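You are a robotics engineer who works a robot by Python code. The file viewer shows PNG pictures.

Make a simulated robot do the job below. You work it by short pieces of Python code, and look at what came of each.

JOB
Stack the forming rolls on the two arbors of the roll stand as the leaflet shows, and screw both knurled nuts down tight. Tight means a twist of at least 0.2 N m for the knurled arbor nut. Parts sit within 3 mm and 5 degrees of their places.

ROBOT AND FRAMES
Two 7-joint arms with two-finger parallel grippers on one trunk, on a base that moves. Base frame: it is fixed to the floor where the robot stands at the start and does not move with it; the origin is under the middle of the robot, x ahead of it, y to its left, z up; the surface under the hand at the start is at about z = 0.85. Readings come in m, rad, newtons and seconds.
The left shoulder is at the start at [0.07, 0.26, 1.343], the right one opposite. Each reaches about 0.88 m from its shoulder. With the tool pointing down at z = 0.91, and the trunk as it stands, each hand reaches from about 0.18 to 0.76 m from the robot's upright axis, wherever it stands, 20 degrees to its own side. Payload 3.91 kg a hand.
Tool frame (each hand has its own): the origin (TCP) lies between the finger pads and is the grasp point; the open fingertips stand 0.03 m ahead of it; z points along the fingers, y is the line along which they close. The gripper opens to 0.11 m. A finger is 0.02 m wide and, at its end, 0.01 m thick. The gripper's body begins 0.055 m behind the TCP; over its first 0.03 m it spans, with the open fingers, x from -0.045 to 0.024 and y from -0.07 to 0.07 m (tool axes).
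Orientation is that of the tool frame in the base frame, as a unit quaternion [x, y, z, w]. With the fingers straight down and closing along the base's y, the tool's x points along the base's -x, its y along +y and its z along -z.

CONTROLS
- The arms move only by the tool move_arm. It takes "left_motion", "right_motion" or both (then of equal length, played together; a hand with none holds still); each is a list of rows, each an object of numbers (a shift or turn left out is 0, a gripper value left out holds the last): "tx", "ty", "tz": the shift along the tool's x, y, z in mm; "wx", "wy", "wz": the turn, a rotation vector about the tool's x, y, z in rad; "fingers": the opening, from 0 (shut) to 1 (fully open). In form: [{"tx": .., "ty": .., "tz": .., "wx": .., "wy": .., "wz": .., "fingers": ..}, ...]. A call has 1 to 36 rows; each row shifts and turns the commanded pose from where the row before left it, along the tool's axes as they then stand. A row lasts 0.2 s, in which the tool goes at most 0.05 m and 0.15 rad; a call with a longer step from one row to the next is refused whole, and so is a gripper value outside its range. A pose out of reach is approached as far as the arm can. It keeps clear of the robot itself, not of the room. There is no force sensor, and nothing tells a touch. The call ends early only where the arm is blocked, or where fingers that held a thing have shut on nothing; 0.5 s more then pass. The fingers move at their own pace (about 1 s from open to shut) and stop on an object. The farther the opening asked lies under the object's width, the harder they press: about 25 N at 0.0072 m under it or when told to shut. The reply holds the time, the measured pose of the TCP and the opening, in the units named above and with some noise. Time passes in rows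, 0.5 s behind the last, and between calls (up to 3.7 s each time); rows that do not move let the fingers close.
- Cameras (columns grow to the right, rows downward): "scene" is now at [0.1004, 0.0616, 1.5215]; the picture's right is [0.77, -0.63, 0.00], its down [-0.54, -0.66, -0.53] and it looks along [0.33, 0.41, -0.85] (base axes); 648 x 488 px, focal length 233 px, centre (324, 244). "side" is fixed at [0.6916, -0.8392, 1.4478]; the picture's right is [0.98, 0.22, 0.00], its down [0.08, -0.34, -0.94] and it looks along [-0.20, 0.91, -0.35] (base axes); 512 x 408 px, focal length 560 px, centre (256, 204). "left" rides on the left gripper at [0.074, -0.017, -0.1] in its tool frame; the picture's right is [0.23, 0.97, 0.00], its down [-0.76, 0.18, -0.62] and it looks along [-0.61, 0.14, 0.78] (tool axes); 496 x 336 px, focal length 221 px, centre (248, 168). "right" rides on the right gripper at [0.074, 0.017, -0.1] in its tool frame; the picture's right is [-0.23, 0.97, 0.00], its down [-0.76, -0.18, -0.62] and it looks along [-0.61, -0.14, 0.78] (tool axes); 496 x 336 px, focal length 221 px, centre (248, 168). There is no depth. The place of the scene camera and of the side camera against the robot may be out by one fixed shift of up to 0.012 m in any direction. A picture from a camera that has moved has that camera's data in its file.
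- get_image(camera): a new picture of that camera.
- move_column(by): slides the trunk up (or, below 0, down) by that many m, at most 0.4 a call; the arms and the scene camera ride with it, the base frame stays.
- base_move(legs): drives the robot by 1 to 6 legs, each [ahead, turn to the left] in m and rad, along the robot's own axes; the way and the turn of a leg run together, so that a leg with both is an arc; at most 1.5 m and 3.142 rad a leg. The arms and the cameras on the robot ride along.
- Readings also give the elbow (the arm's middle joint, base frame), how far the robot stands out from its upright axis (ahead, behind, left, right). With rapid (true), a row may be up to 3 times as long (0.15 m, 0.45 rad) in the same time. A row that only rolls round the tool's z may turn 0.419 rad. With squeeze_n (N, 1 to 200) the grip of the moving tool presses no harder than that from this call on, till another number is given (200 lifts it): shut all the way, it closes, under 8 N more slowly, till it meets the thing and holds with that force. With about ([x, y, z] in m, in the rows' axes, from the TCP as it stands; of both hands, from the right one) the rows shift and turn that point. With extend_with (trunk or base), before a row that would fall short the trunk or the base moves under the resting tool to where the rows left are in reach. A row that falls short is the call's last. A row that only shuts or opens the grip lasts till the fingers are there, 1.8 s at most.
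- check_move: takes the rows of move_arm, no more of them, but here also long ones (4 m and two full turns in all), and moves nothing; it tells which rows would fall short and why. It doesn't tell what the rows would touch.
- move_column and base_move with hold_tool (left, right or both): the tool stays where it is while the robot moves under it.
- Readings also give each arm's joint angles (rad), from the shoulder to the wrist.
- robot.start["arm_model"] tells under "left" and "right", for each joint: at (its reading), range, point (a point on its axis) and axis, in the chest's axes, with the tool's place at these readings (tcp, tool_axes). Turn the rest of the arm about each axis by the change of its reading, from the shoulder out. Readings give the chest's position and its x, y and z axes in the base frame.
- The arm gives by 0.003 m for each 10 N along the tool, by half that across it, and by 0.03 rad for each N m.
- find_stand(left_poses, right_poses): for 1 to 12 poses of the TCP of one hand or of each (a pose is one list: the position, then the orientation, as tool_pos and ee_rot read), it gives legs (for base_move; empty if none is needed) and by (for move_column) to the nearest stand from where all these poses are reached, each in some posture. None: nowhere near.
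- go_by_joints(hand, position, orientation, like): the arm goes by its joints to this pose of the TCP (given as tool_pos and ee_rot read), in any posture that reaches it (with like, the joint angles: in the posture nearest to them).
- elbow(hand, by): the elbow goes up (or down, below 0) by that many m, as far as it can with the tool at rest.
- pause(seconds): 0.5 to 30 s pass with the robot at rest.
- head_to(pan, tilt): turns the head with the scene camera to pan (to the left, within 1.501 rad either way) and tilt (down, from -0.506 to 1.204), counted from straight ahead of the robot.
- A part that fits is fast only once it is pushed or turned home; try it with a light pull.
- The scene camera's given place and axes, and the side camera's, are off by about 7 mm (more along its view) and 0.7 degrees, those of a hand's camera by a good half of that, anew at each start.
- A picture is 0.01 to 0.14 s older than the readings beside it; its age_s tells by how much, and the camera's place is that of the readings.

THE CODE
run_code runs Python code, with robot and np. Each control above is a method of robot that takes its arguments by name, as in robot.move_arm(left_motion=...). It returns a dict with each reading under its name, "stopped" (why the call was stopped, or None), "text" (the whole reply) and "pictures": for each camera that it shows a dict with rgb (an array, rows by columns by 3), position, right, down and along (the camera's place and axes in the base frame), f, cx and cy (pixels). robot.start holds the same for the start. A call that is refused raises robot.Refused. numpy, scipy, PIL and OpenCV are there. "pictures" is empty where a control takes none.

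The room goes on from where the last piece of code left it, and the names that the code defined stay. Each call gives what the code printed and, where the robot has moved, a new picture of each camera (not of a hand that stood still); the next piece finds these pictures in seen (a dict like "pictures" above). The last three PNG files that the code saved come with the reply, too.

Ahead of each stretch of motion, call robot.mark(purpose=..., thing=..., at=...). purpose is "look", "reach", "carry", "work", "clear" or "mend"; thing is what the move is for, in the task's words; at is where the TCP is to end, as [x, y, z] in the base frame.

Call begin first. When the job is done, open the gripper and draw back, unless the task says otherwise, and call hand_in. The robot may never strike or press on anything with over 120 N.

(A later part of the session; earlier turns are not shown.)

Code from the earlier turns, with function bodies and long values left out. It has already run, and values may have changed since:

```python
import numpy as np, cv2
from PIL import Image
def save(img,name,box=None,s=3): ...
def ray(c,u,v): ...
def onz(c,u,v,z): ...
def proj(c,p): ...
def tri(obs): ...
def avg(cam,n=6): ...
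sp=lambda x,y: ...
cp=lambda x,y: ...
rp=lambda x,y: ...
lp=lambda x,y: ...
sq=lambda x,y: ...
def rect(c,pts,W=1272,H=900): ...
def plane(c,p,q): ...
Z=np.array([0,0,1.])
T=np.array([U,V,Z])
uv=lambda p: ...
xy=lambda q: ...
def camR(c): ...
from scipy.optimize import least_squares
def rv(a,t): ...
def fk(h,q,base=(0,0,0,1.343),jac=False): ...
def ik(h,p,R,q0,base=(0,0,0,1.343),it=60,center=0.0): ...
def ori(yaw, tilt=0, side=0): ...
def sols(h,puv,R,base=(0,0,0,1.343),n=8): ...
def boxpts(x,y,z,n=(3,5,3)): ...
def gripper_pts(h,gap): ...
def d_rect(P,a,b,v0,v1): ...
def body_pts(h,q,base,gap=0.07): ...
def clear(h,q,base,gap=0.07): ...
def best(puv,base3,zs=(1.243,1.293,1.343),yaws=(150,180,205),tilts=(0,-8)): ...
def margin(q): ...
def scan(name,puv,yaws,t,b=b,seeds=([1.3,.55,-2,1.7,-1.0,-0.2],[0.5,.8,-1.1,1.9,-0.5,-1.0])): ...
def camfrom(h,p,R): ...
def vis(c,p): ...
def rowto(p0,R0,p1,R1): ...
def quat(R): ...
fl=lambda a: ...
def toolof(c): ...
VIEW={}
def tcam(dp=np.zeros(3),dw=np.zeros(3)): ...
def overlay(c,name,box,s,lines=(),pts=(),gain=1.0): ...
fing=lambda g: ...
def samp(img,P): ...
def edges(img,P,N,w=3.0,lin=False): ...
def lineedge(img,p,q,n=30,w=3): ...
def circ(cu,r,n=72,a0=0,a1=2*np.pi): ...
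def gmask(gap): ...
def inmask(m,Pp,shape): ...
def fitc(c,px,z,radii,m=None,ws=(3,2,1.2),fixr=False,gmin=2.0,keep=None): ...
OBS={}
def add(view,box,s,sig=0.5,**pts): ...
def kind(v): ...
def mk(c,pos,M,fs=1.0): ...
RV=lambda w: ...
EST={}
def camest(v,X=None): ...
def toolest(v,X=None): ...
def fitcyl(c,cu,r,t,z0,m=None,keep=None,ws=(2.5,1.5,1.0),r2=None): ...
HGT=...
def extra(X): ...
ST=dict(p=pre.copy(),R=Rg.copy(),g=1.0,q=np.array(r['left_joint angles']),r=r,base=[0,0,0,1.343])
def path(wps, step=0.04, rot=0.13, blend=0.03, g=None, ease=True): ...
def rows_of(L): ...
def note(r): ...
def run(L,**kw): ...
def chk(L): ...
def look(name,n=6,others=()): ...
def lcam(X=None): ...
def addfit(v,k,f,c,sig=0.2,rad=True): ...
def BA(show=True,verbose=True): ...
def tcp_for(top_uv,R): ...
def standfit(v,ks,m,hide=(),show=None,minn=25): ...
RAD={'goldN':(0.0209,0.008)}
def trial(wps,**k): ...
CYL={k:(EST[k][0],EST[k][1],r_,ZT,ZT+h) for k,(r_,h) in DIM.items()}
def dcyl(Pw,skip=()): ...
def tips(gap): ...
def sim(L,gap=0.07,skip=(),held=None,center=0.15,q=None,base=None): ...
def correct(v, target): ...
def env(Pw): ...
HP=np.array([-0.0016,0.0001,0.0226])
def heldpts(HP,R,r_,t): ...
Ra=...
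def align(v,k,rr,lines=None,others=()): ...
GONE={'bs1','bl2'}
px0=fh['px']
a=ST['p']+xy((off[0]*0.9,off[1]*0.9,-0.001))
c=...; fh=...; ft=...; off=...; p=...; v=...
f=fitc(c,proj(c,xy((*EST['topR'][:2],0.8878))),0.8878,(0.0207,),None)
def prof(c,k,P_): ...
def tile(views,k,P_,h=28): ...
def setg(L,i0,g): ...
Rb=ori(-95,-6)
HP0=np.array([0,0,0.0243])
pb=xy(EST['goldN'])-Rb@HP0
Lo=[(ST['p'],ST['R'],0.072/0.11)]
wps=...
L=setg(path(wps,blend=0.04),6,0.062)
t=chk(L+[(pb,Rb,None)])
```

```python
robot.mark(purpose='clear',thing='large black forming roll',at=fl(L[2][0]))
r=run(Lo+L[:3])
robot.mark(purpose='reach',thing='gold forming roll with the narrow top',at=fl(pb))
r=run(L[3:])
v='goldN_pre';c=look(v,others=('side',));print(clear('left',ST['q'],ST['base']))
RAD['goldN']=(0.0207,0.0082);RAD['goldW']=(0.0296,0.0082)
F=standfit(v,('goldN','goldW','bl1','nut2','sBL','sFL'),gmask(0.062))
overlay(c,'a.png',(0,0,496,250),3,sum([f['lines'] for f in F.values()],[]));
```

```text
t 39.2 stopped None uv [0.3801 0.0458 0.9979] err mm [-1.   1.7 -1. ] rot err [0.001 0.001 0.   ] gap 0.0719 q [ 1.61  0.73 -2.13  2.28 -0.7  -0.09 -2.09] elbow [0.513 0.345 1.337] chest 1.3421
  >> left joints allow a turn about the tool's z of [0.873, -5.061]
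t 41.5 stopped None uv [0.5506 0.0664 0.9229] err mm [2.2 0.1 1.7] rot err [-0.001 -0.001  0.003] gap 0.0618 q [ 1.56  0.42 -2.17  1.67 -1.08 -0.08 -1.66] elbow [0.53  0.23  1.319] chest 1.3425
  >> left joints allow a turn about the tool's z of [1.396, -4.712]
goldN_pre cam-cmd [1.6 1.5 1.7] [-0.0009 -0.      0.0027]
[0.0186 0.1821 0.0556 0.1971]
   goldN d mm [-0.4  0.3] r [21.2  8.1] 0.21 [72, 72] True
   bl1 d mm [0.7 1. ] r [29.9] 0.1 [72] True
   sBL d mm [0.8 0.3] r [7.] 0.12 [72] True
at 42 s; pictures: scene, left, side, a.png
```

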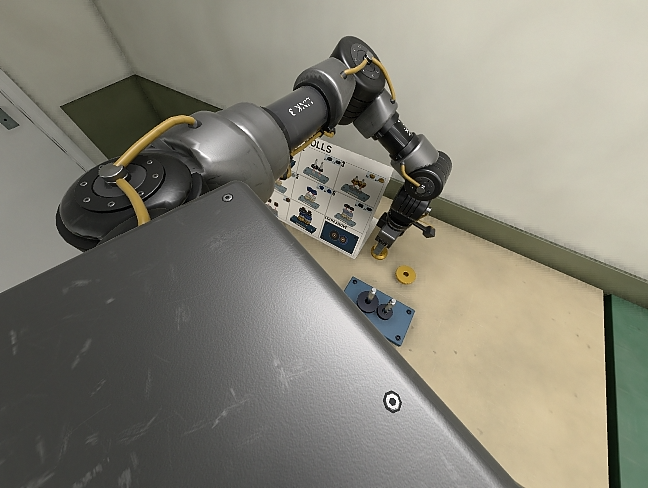

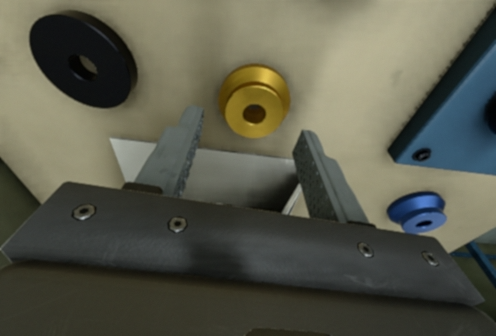

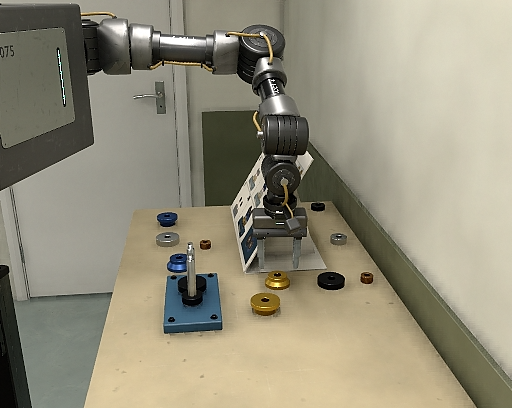

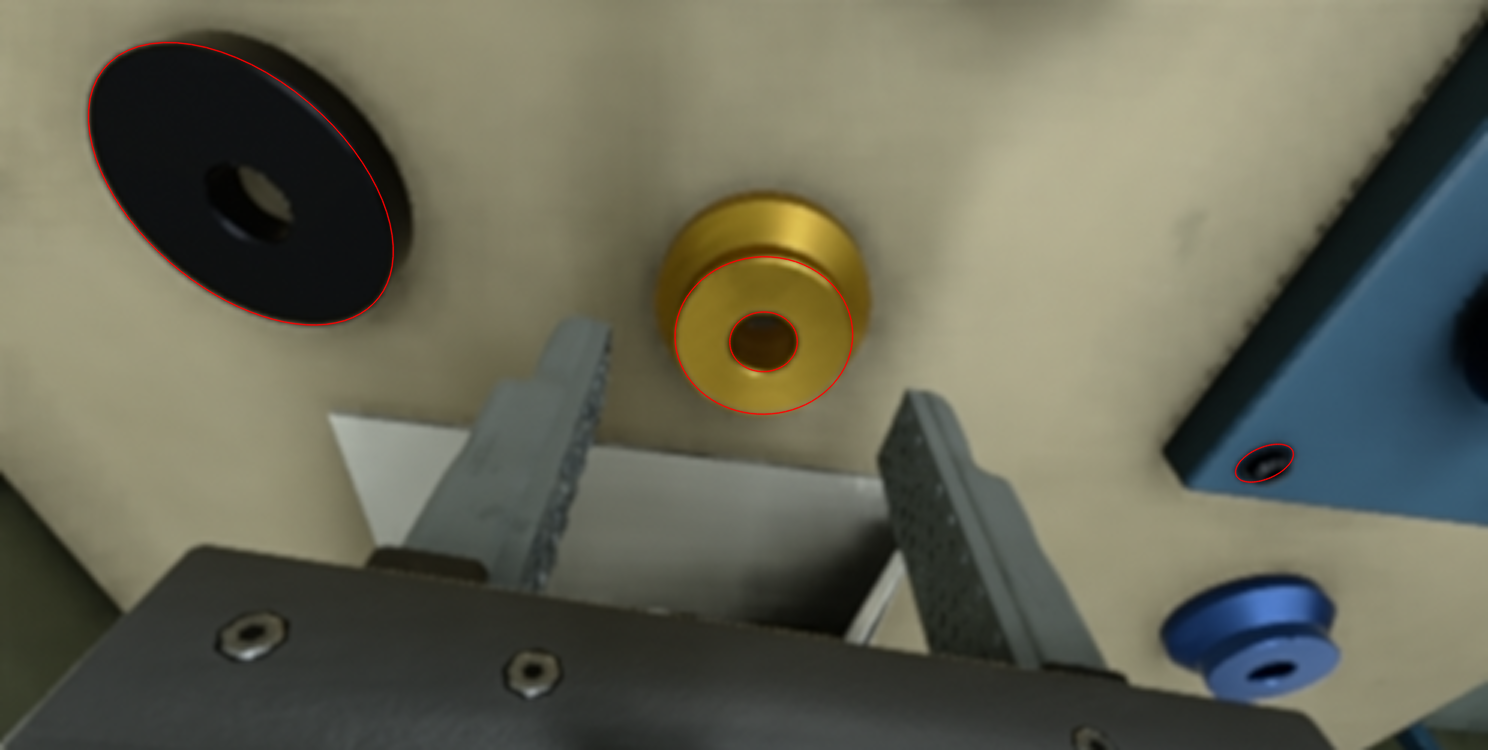

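```python
f=fitc(c,F['goldN']['px'],EST['goldN'][2],(0.0082,),None,ws=(1.5,1));print(f['px']-F['goldN']['px'],f['r'],f['rms']);addfit(v,'goldN',f,c,0.25,rad=False)
add(v,(0,0),3,0.4,blueN=(1272,671));OBS[(v,'bl1')]=(OBS[(v,'bl1')][0],0.4)
BA(['goldN','goldW','bl1','blueN','topL','topR'],verbose=False)
print(uv(toolest(v)[0]-ST['p'])*1000)
pb=correct(v,xy(EST['goldN'])-Rb@HP0)+0.0003*Z
robot.mark(purpose='reach',thing='gold forming roll with the narrow top',at=fl(pb))
L=setg(path([(pb+0.012*Z,Rb),(pb,Rb)],step=0.014,blend=0.005),0,0.058);r=run(L+[(pb,Rb,0.0)])
def gripview(k,rr):
    v=k+'_grip';c=look(v);m=gmask(ST['r']['left_finger_gap'])
    f=fitc(c,proj(c,xy(EST[k])),EST[k][2],rr,m);print(f['cu'],'was',EST[k],f['r'],f['px'],f['n'],f['rms'])
    f2=fitc(c,f['px'],EST[k][2],rr[-1:],m,ws=(1.5,1));print('hole',f2['px'],f2['r'],f2['rms'])
    p,R=toolest(v);hp=R.T@(xy(f['cu'])-p);print('in tool',hp)
    overlay(c,'a.png',(170,65,330,195),8,f['lines'],gain=1.4);return hp,f,f2
hp,f,f2=gripview('goldN',(0.0207,0.0083))
```

```text
[-0.1312  0.2113] [0.0082] 0.13943533846551376
cost 70.1744127681004 557 220
cam_left [-4.6 -1.8  3.  -6.4 -2.2 -2.1 -1.6] +- [0.4 0.2 0.7 1.  1.1 1.2 2.6]
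gap [ 2.1 -0.2 -0.6] +- [0.5 0.4 0.2]
bl1 [665.4  56.7 862.7] +- [0.6 0.6 0.8]
blueN [334.5 177.6 874.4] +- [0.4 0.5 0.7]
goldN [548.4  68.7 872.2] +- [0.4 0.4 0.7]
goldW [507.9 -34.9 872.2] +- [0.3 0.3 0.7]
topL [363.8  27.4 976.4] +- [0.2 0.2 0.7]
topR [363.8 -24.9 976.5] +- [0.2 0.2 0.7]
table [849.8] +- [0.7]
[1.9415 0.3566 1.7026]
t 43.6 stopped None uv [0.5479 0.0653 0.8955] err mm [ 1.7 -0.5  0.5] rot err [-0.001 -0.001  0.003] gap 0.0418 q [ 1.5   0.4  -2.18  1.61 -1.04 -0.1  -1.68] elbow [0.526 0.222 1.301] chest 1.3432
  >> left joints allow a turn about the tool's z of [1.396, -4.712]
goldN_grip cam-cmd [1.4 0.4 2.1] [-0.0006 -0.0015  0.0036]
[0.5478 0.0689 0.8722] was [0.5484 0.0687 0.8722] [0.0213 0.0082] [251.023  137.6579] [47, 72] 0.18031991808607367
hole [250.8786 137.9851] [0.0083] 0.11590819411174257
in tool [-0.0006  0.0002  0.0242]
at 44 s; pictures: scene, left, side, a.png
```

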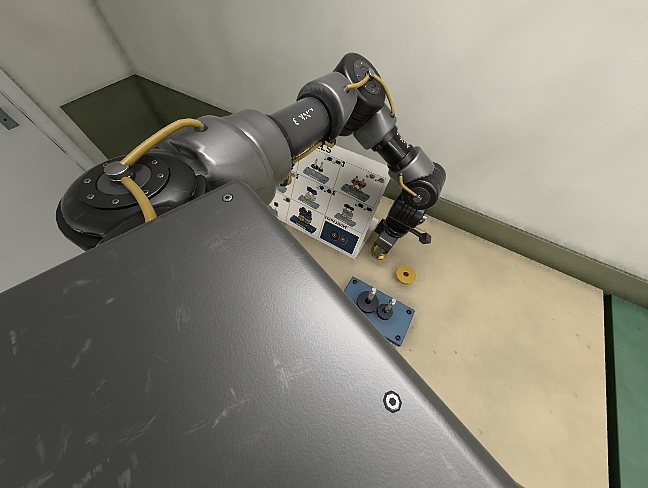

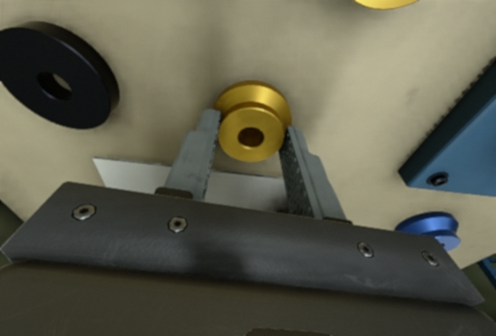

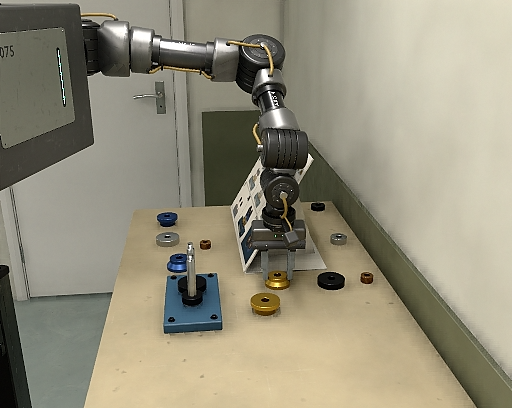

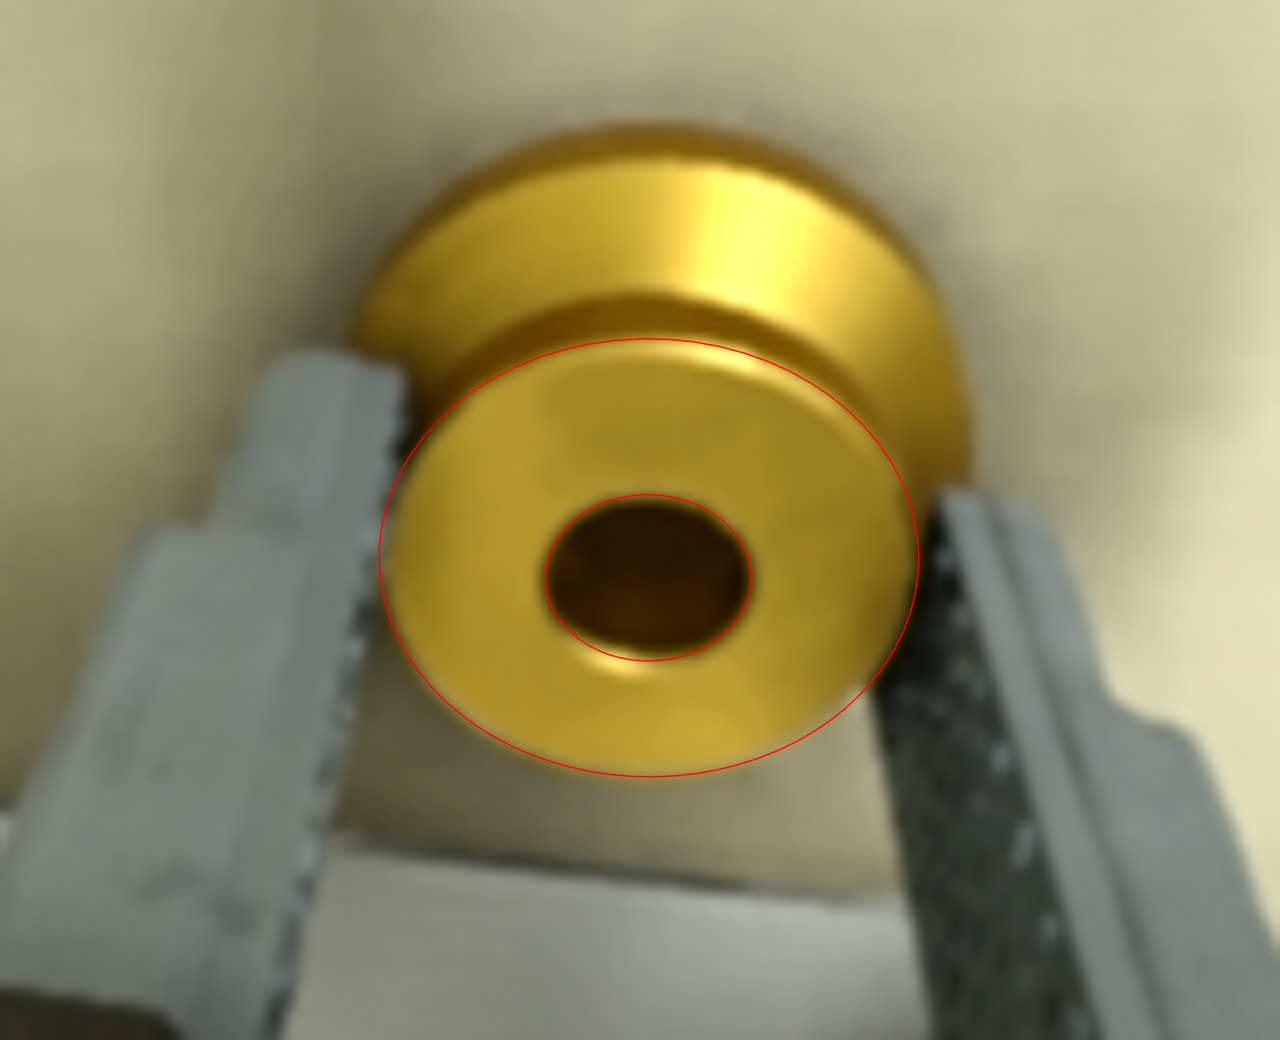

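```python
def pnp(v):
    ks=[k for vv,k in OBS if vv==v];X=dict(EST)
    def f(n):
        X['v_'+v]=n;r=[n/np.r_[[0.0008]*3,[0.0012]*3],(VIEW[v]['tool'][0]+n[:3]-VIEW[v]['read'])/0.0007]
        if ks: r.append(((proj(camest(v,X),np.array([EST[k] for k in ks])@T)-np.array([OBS[(v,k)][0] for k in ks]))/np.array([OBS[(v,k)][1]+0.1 for k in ks])[:,None]).ravel())
        return np.concatenate(r)
    s=least_squares(f,np.zeros(6),loss='soft_l1',f_scale=1.5,x_scale=1e-3);EST['v_'+v]=s.x
    print('pnp',ks,(s.x*1000).round(1),'cost',round(s.cost,1),'est-cmd',(uv(toolest(v)[0]-VIEW[v]['cmd'][0])*1000).round(1))
def align2(v,k,rr,pts,others=(),hide_r=None):
    c=look(v,others=others);m=gmask(ST['r']['left_finger_gap']);px=proj(lcam(),HP)
    hull=cv2.convexHull(proj(lcam(),HELD[:,:3]).round().astype(np.int32));m2=m.copy();cv2.fillConvexPoly(m2,hull,0);m2=cv2.erode(m2,np.ones((3,3),np.uint8))
    F=standfit(v,[x for x in pts if x not in GONE],m2);pnp(v);c=camest(v);p,R=toolest(v)
    fh=fitc(c,px,(p+R@HP)[2],rr,m,ws=(3,2,1));print('held',fh['px'],'exp',px,fh['r'],fh['rms'].round(2),fh['cu'])
    off=EST[k]-fh['cu'];print('offset mm',off*1000)
    overlay(c,'a.png',(0,0,496,240),3,fh['lines']+sum([f['lines'] for f in F.values()],[]),gain=1.15)
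    return c,off,fh
HP=np.array([-0.0006,0.0002,0.0242]);TH=0.0223;HELD=heldpts(HP,Rb,0.028,TH);GONE.add('goldN');Ra=ori(-95,-6);ztop=EST['topL'][2]
p4=tcp_for((*EST['topL'][:2],ztop+TH+0.004),Ra)-xy((0.0015,0.0003,0.0005));p5=tcp_for((*EST['topL'][:2],0.8878+TH),Ra)
wps=[(ST['p']+xy((-0.01,-0.008,0.09)),Rb),(p4+xy((0.08,0.008,0.022)),Ra),(p4+0.022*Z,Ra),(p4,Ra)]
L=path(wps,step=0.03,blend=0.04);Ld=[(p4+(p5-p4)*t,Ra,None) for t in (.33,.66,1)]
sim(L,0.042,skip=('goldN',),held=HELD);sim(Ld,0.042,skip=('goldN',),held=HELD);t=chk(L+Ld);print(t)
assert t=='every row is in reach'
robot.mark(purpose='carry',thing='gold forming roll with the narrow top',at=fl(p5))
r=run(L)
v='goldN_over';c,off,fh=align2(v,'topL',(0.0212,0.0083),('topR','sFL','sBL','sFR','sBR','goldW'),others=('side',))
```

```text
min grip-leaf, grip-wall, arm-leaf, arm-wall, margin, ok [0.021 0.186 0.055 0.2   0.139 1.   ] at [ 0  0  0  0 10  0] of 12 q end [ 1.79  0.14 -2.12  2.35 -1.12 -0.11 -0.78] {'arbL': 0.019, 'arbR': 0.017}
min grip-leaf, grip-wall, arm-leaf, arm-wall, margin, ok [0.127 0.368 0.163 0.217 0.208 1.   ] at [2 2 2 0 0 0] of 3 q end [ 1.52  0.16 -2.16  2.17 -1.17 -0.3  -0.93] {'bs1': 0.004, 'bl2': 0.0, 'arbL': 0.012, 'arbR': 0.015}
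every row is in reach
t 46.5 stopped None uv [0.3615 0.0235 1.0264] err mm [-0.6 -0.5  0.2] rot err [-0.001 -0.001  0.003] gap 0.0418 q [ 1.75  0.16 -2.05  2.36 -1.19 -0.1  -0.78] elbow [0.514 0.131 1.4  ] chest 1.3418
  >> left joints allow a turn about the tool's z of [2.094, -3.665]
goldN_over cam-cmd [0.2 1.7 0.1] [-0.0018 -0.0007  0.0033]
   topR d mm [-1.1  0.8] r [5.1] 0.3 [72] False
pnp [] [-0.  -1.4  0.1  0.   0.   0. ] cost 1.9 est-cmd [-0.3  0.4  0.1]
held [250.8838 137.0233] exp [250.9957 137.7566] [0.021  0.0082] 0.16 [0.3621 0.0269 1.0024]
offset mm [  1.7055   0.4691 -25.918 ]
at 47 s; pictures: scene, left, side, a.png
```

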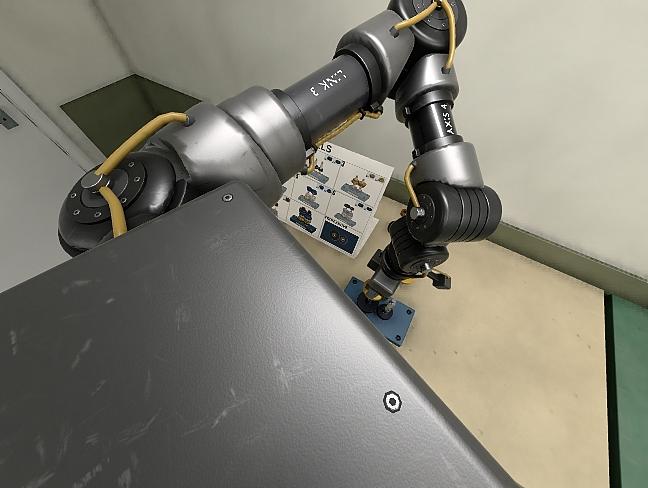

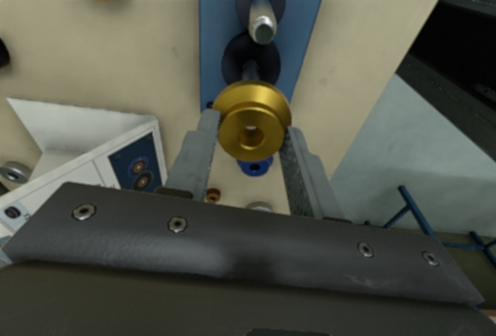

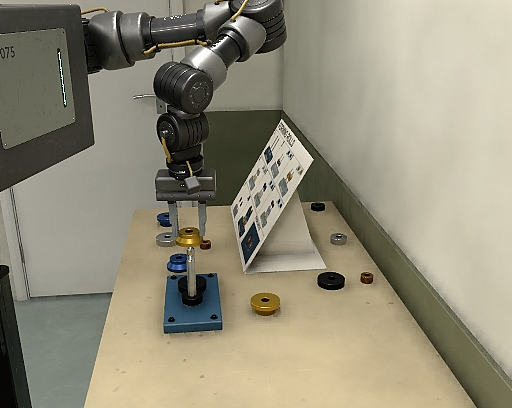

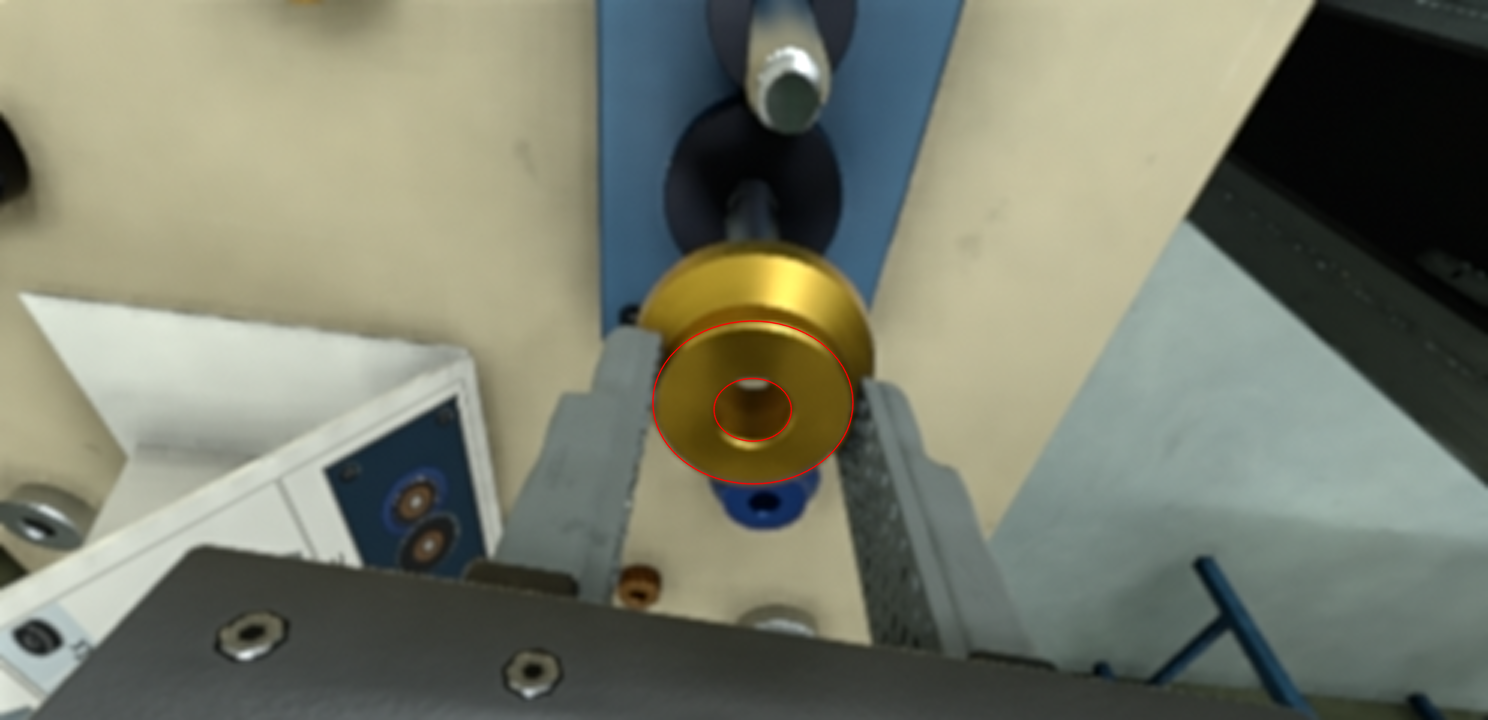

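```python
ft=fitc(c,(264,33),EST['topR'][2],(0.0051,),None,ws=(1.5,1));print(ft['cu'],ft['r'],ft['rms'])
fb=fitc(c,proj(c,xy((*EST['topL'][:2],0.8878))),0.8878,(0.0298,),None,keep=lambda Pp,i:Pp[:,1]<80);print(fb['cu'],fb['r'],fb['rms'])
addfit(v,'topR',ft,c,0.3,rad=False);add(v,(0,0),3,0.5,blueN=(763,501),nut1=(639,595),silS=(36,528))
pnp(v);c=camest(v);p,R=toolest(v);off=EST['topL']-uv(p+R@HP);print(off*1000)
overlay(c,'a.png',(200,0,310,170),7,ft['lines']+fb['lines']+[proj(c,circ(EST['topL'],0.006,73,0,6.37)),proj(c,circ(uv(p+R@HP),0.0212,73,0,6.37)),proj(c,circ(uv(p+R@HP),0.0084,73,0,6.37))]);
Sc=camest('start_side');overlay(VIEW[v+'_side'],'b.png',(160,210,220,280),14,[proj(Sc,circ(uv(p+R@HP)-[0,0,d],r_,73,0,6.37)) for d,r_ in ((0,.021),(TH,.028))]+[proj(Sc,circ(EST['topL'],0.006,73,0,6.37))]);
```

```text
[ 0.3626 -0.0245  0.9765] [0.005] 0.22879207950674801
[0.3627 0.0274 0.8878] [0.0299] 0.192089876359646
pnp ['topR', 'blueN', 'nut1', 'silS'] [ 1.  -1.4 -0.   0.2  0.5  0.9] cost 6.4 est-cmd [ 0.6 -0.   0.1]
[  0.9104   0.2748 -25.857 ]
at 47 s; pictures: a.png, b.png
```

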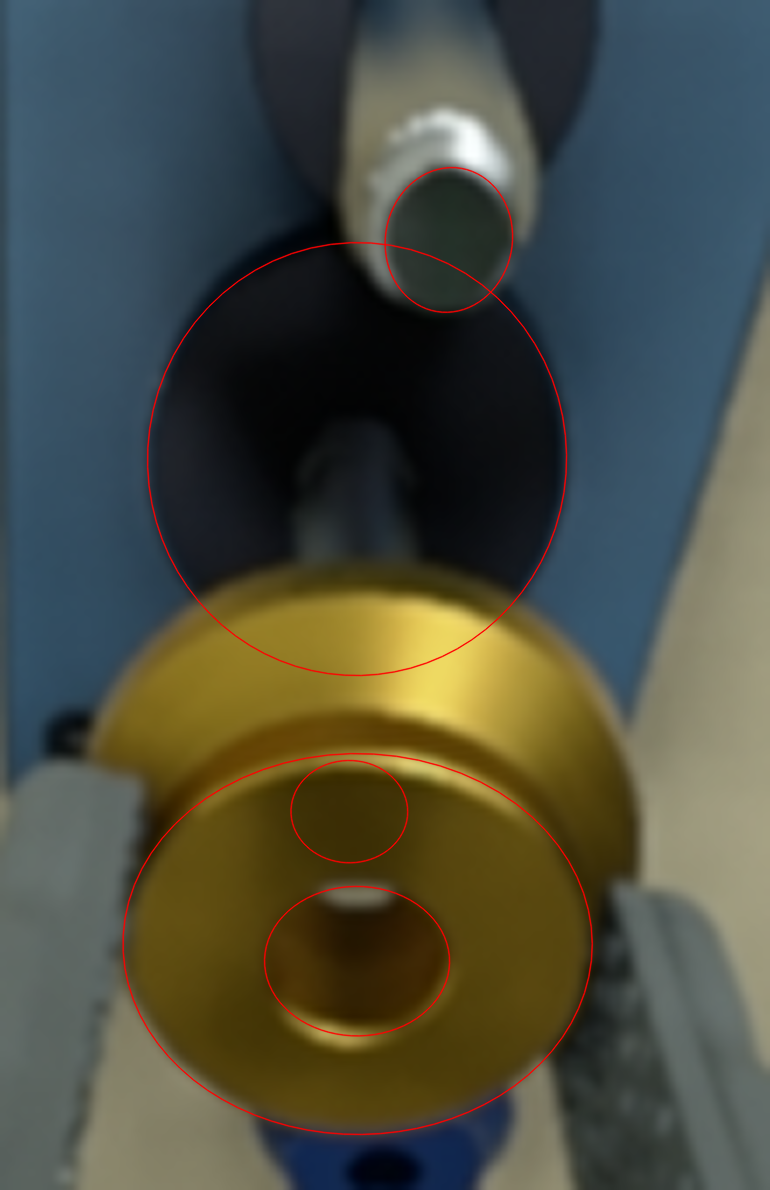

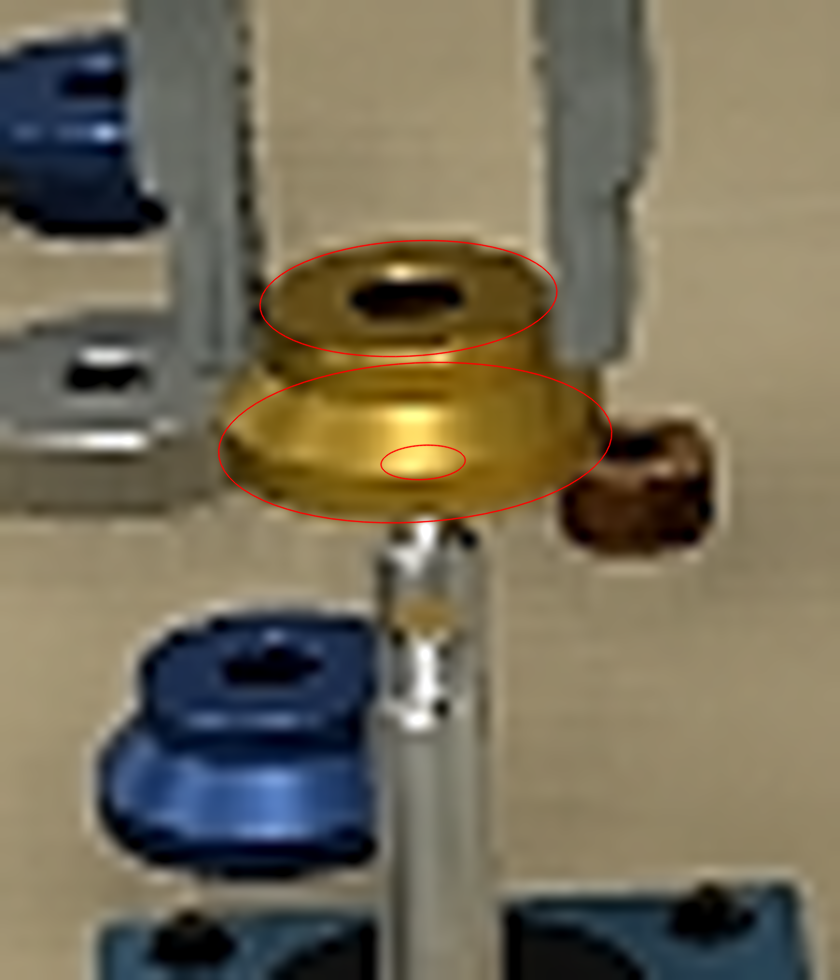

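```python
def fittop(c,k):
    px=proj(c,xy(EST[k]));B=None
    for d in [(0,0),(1.5,0),(-1.5,0),(0,1.5),(0,-1.5),(2,2),(-2,2),(2,-2),(-2,-2)]:
        f=fitc(c,px+d,EST[k][2],(0.0051,),None,ws=(2,1.3,1))
        sc=f['rms']+abs(f['r'][0]-0.0052)*300+(72-f['n'][0])*0.01
        if B is None or sc<B[0]: B=(sc,f)
    f=B[1];print('  ',k,'d mm',((f['cu']-EST[k])*1000).round(1)[:2],'r',(f['r']*1000).round(1),f['rms'].round(2),f['n']);return f
def quick(v,k,refs,rr,others=()):
    c=look(v,others=others);Ls=[]
    for o in refs:
        f=fittop(c,o);addfit(v,o,f,c,0.3,rad=False);Ls+=f['lines']
    pnp(v);c=camest(v);p,R=toolest(v);off=EST[k]-uv(p+R@HP);print('offset',off*1000)
    overlay(c,'a.png',(170,0,340,200),6,Ls+[proj(c,circ(uv(p+R@HP),r_,73,0,6.37)) for r_ in rr],gain=1.2)
    return off,p[2]-ST['p'][2]
def down(off,dz,first=0.002,step=0.005):
    a=ST['p']+xy((off[0],off[1],-first));n=int(np.ceil((dz-first)/step))
    return run([(a,ST['R'],None)]+[(a-Z*(dz-first)*(i+1)/n,ST['R'],None) for i in range(n)])
down(off,0.0135)
off,ez=quick('goldN_on','topL',['topR'],(0.0212,0.0084))
if np.hypot(*off[:2])<0.0015 and abs(ez)<0.002:
    down(off*0.9,0.0135,first=0.001,step=0.0045)
    off,ez=quick('goldN_on2','topL',['topR'],(0.0212,0.0084))
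```

```text
t 47.8 stopped None uv [0.3641 0.0243 1.0138] err mm [1.  0.  1.1] rot err [-0.001 -0.001  0.003] gap 0.0418 q [ 1.72  0.16 -2.07  2.33 -1.2  -0.13 -0.8 ] elbow [0.517 0.134 1.384] chest 1.3417
  >> left joints allow a turn about the tool's z of [2.094, -3.665]
goldN_on cam-cmd [1.2 0.5 0.8] [-0.0006  0.0002  0.004 ]
   topR d mm [0.2 0.2] r [5.] 0.17 [64]
pnp ['topR'] [-0.1 -0.5  0.1 -0.   0.  -0. ] cost 0.2 est-cmd [1.  0.  0.9]
offset [ -0.4036   0.0003 -13.1977]
t 48.9 stopped None uv [0.3648 0.0245 0.9984] err mm [ 2.1  0.2 -0.8] rot err [-0.001 -0.004  0.006] gap 0.0418 q [ 1.68  0.16 -2.09  2.31 -1.2  -0.17 -0.82] elbow [0.519 0.135 1.369] chest 1.3421
  >> left joints allow a turn about the tool's z of [2.094, -3.84]
goldN_on2 cam-cmd [ 1.1 -0.1 -0.3] [-0.0029 -0.0022  0.0042]
   topR d mm [0.1 0.4] r [5.] 0.22 [64]
pnp ['topR'] [ 0.5 -0.  -0.4 -0.   0.  -0. ] cost 0.8 est-cmd [ 1.6 -0.3 -0.7]
offset [-0.539   0.2246  1.8785]
at 49 s; pictures: scene, left, side, a.png
```

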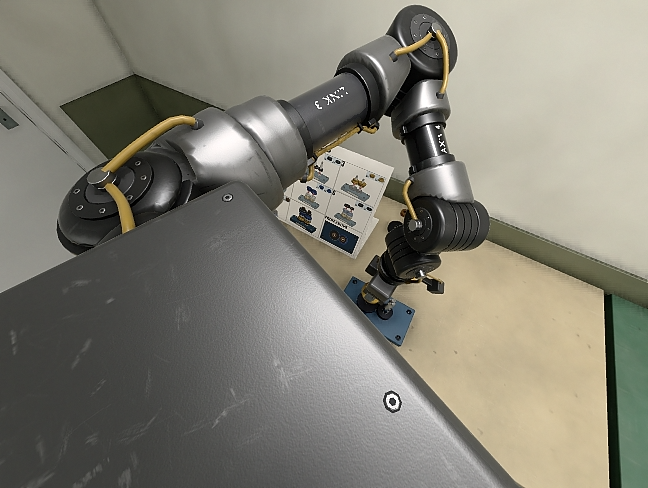

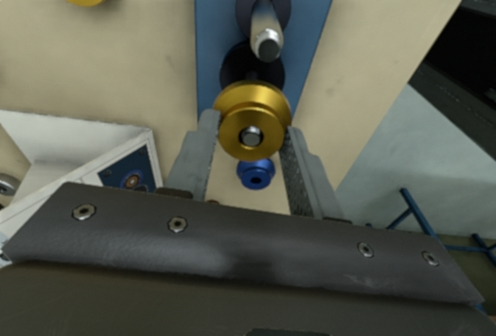

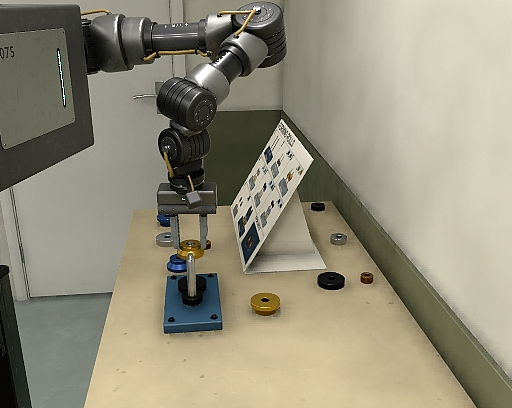

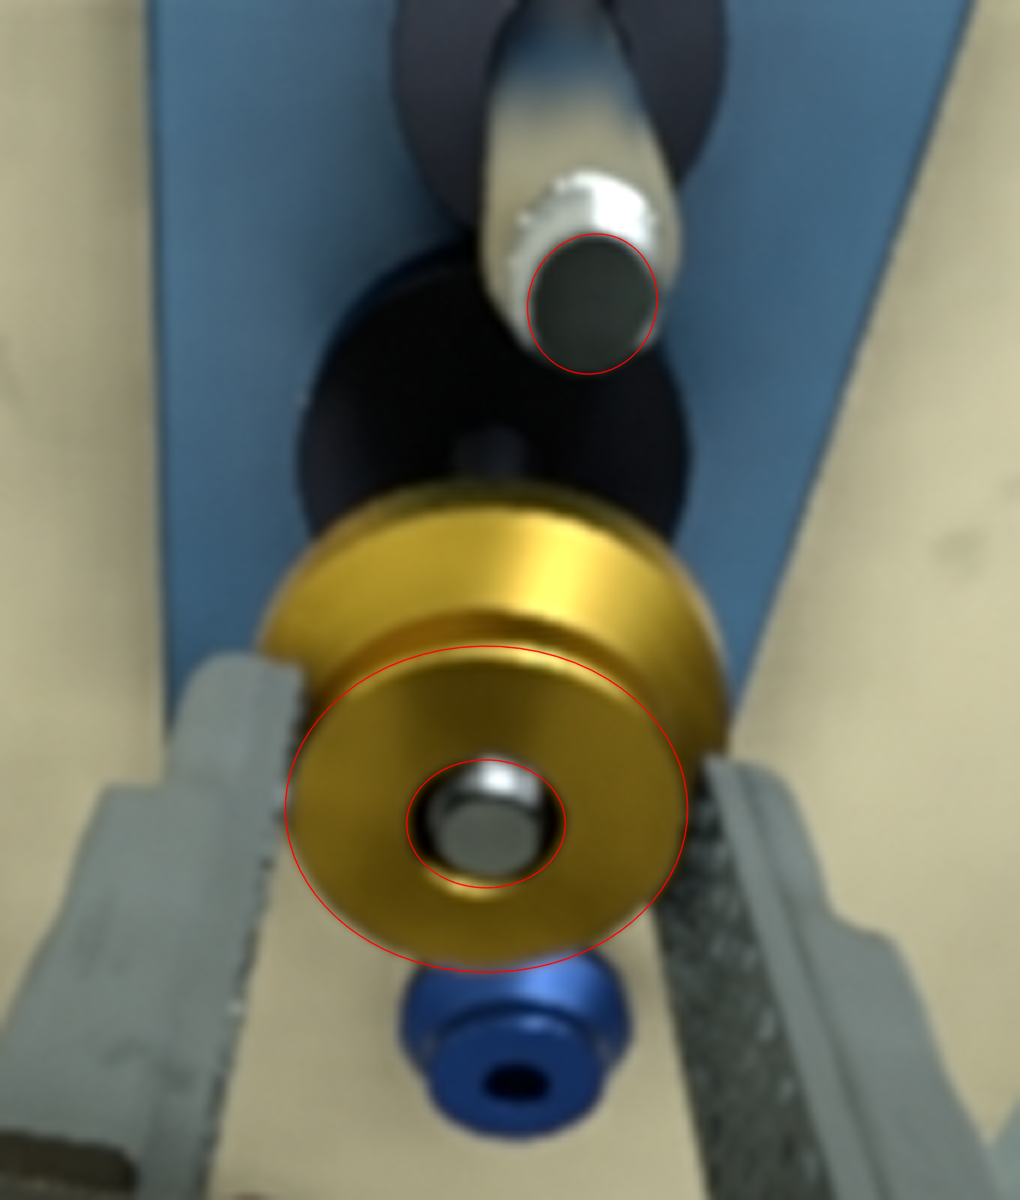

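```python
def seat(v,ztop_,thing,off=(0,0)):
    p,R=toolest(v);pe=ST['p']+(ztop_-(p+R@HP)[2])*Z+xy((off[0],off[1],0))
    robot.mark(purpose='carry',thing=thing,at=fl(pe))
    return run(path([(pe+0.003*Z,ST['R'])],step=0.012)+[(pe,ST['R'],None)])
r=seat('goldN_on2',0.8878+TH-0.0005,'gold forming roll with the narrow top',off*0.5)
v='goldN_seat';off,ez=quick(v,'topL',['topR'],(0.0212,0.0084),others=('side','right'))
overlay(VIEW[v+'_side'],'b.png',(150,240,240,340),10);overlay(VIEW[v+'_right'],'c.png',(130,0,250,100),9);
```

```text
t 50.8 stopped None uv [0.3645 0.0247 0.9362] err mm [2.  0.3 1.9] rot err [0.    0.001 0.003] gap 0.0418 q [ 1.54  0.15 -2.18  2.18 -1.16 -0.3  -0.93] elbow [0.517 0.132 1.315] chest 1.3425
  >> left joints allow a turn about the tool's z of [2.094, -3.84]
goldN_seat cam-cmd [1.7 2.1 1.1] [-0.0006 -0.0013  0.0039]
   topR d mm [0.7 1.2] r [5.5] 0.36 [63]
pnp ['topR'] [ 0.1 -2.   0.2  0.2 -0.  -0.1] cost 3.4 est-cmd [1.1 0.2 1.3]
offset [ 0.0993 -0.2953 64.8395]
at 51 s; pictures: scene, left, side, a.png, b.png, c.png
```

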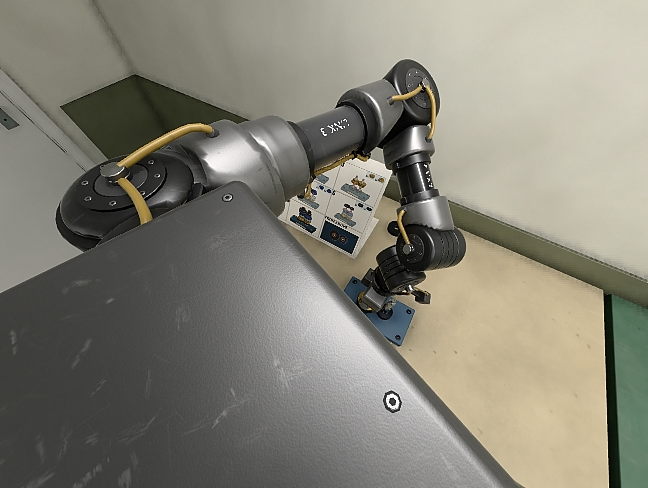

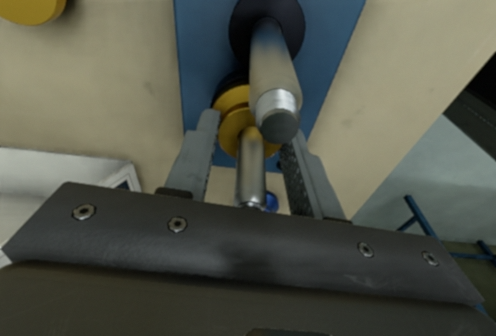

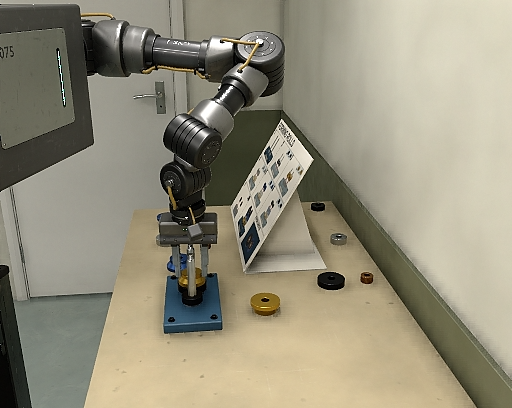

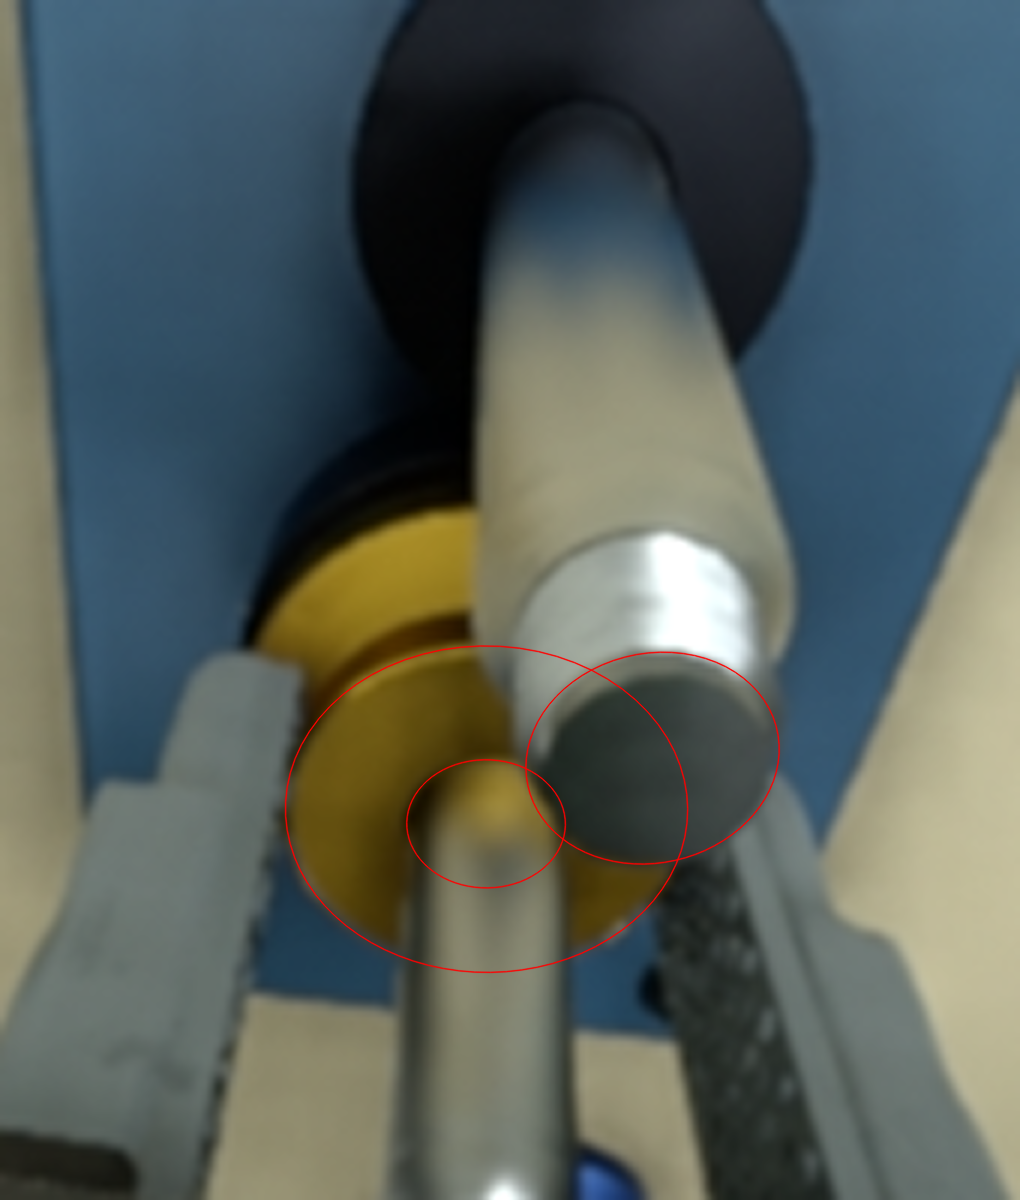

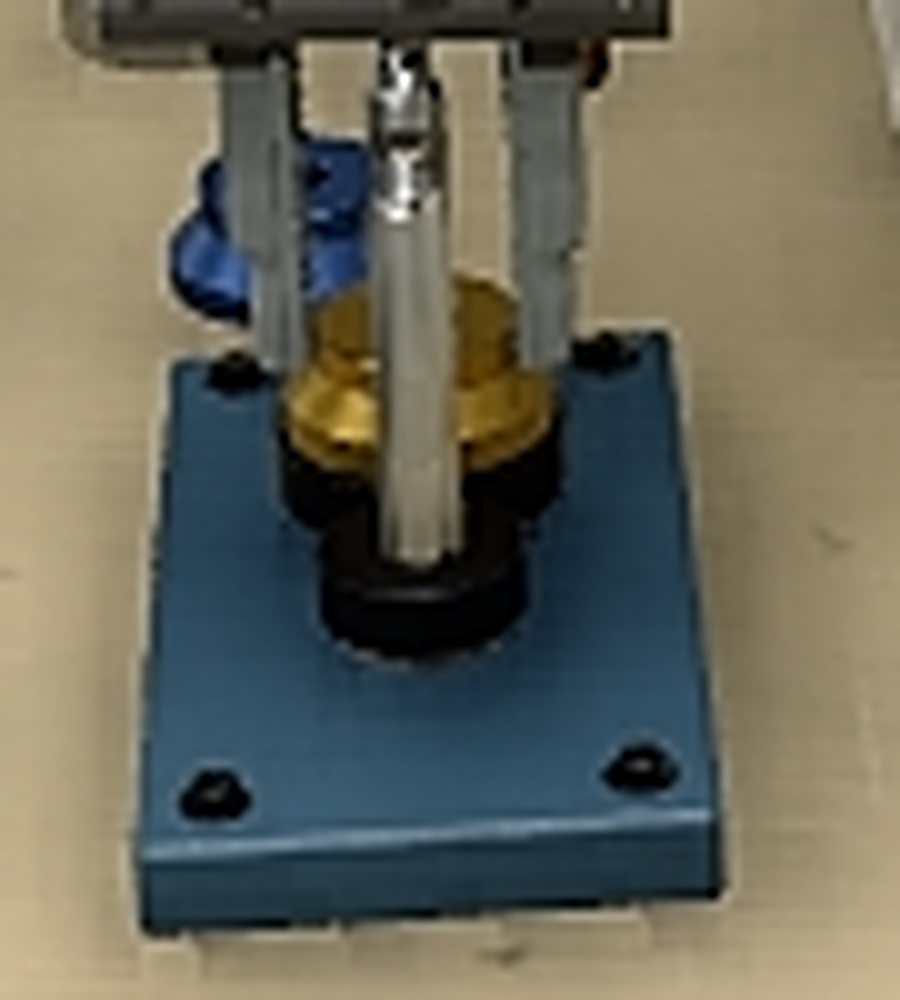

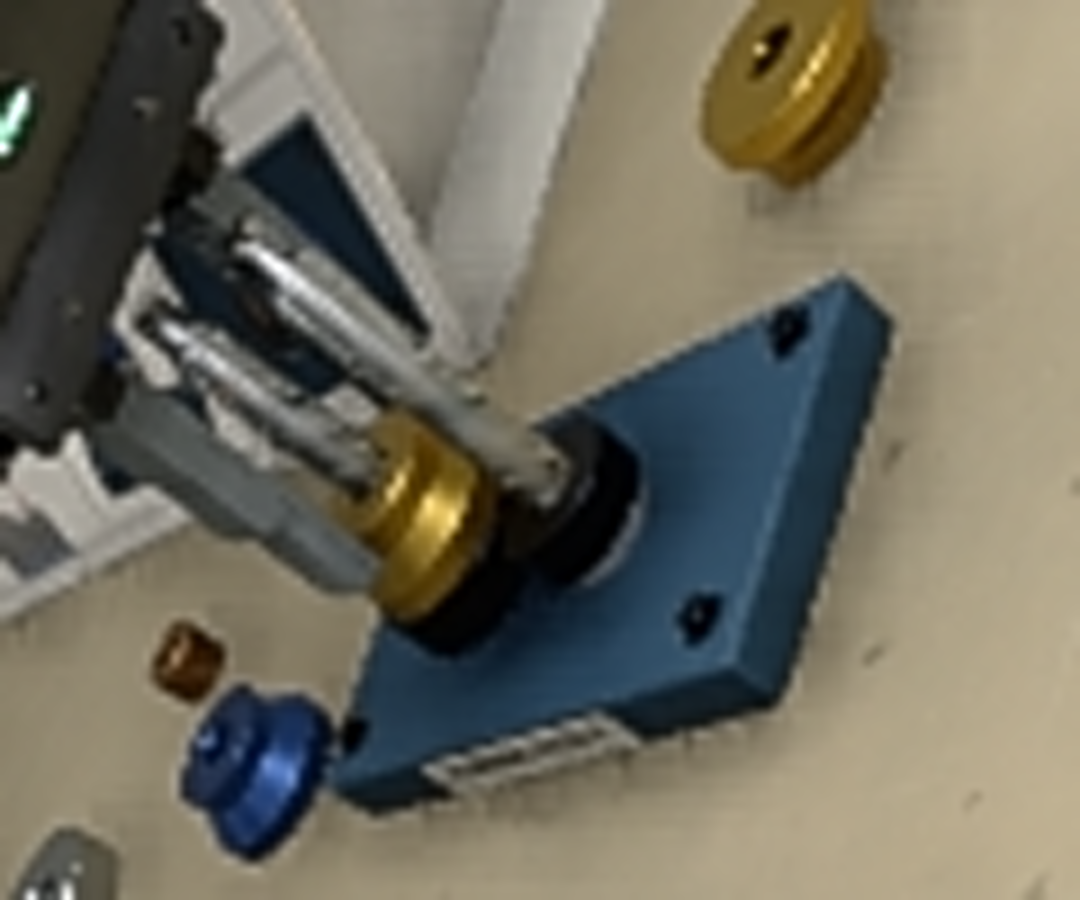

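```python
del OBS[('goldN_seat','topR')];del EST['v_goldN_seat']
CYL['goldN']=(*EST['topL'][:2],.021,0.8878,0.9105);CYL['goldNb']=(*EST['topL'][:2],.028,0.8878,0.895)
def leave(gap,wps,gnext,i0,pb,Rb,thing0,thing1,n0=3,go=True,skip=(),**kw):
    Lo=[(ST['p'],ST['R'],gap/0.11)];L=setg(path(wps,**kw),i0,gnext)
    sim(Lo+L+[(pb,Rb,None)],skip=skip);t=chk(L+[(pb,Rb,None)]);print(t,len(L))
    if go and t=='every row is in reach':
        robot.mark(purpose='clear',thing=thing0,at=fl(L[n0-1][0]));run(Lo+L[:n0])
        robot.mark(purpose='reach',thing=thing1,at=fl(pb));run(L[n0:]);return True
    return False
Rb=ori(0,0);HP0=np.array([0,0,0.0222]);pb=xy(EST['goldW'])-Rb@HP0
wps=[(ST['p']+0.09*Z,ST['R']),(pb+xy((-0.01,0,0.115)),ori(-25,0)),(pb+0.025*Z,Rb)]
if leave(0.058,wps,0.078,4,pb,Rb,'gold forming roll with the narrow top','gold forming roll with the wide top',rot=0.145,blend=0.03):
    v='goldW_pre';c=look(v)
    F=standfit(v,('goldW','sBL','sBR','sFR','sFL'),gmask(0.078));pnp(v)
    overlay(c,'a.png',(0,0,496,250),3,sum([f['lines'] for f in F.values()],[]));
```

```text
min grip-leaf, grip-wall, arm-leaf, arm-wall, margin, ok [0.098 0.186 0.114 0.212 0.185 1.   ] at [16 16 16 13  3  0] of 17 q end [ 1.46  0.24 -2.1   1.59 -1.02 -0.12  0.11] {'bl2': 0.016, 'goldN': 0.007, 'goldW': 0.009, 'arbL': 0.013, 'arbR': 0.011, 'goldNb': 0.009}
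every row is in reach 15
t 52.2 stopped None uv [0.3668 0.0227 1.02  ] err mm [-0.5  0.5  0.3] rot err [0.004 0.    0.006] gap 0.0577 q [ 1.73  0.18 -2.05  2.33 -1.2  -0.12 -0.79] elbow [0.519 0.137 1.391] chest 1.3423
  >> left joints allow a turn about the tool's z of [2.094, -3.665]
t 55.1 stopped None uv [ 0.5105 -0.0347  0.9202] err mm [2.6 0.2 0.8] rot err [ 0.001 -0.004 -0.   ] gap 0.0775 q [ 1.49  0.26 -2.03  1.63 -1.09 -0.11  0.12] elbow [0.524 0.17  1.297] chest 1.3408
  >> left joints allow a turn about the tool's z of [3.316, -2.967]
goldW_pre cam-cmd [ 2.   0.8 -0.7] [ 0.0021 -0.0009  0.0006]
   goldW d mm [0.5 0.2] r [29.3  8. ] 0.19 [72, 72] True
pnp ['goldW'] [ 0.1 -0.4  1.2 -0.   0.1  0. ] cost 1.6 est-cmd [2.  0.3 0.5]
at 55 s; pictures: scene, left, side, a.png
```

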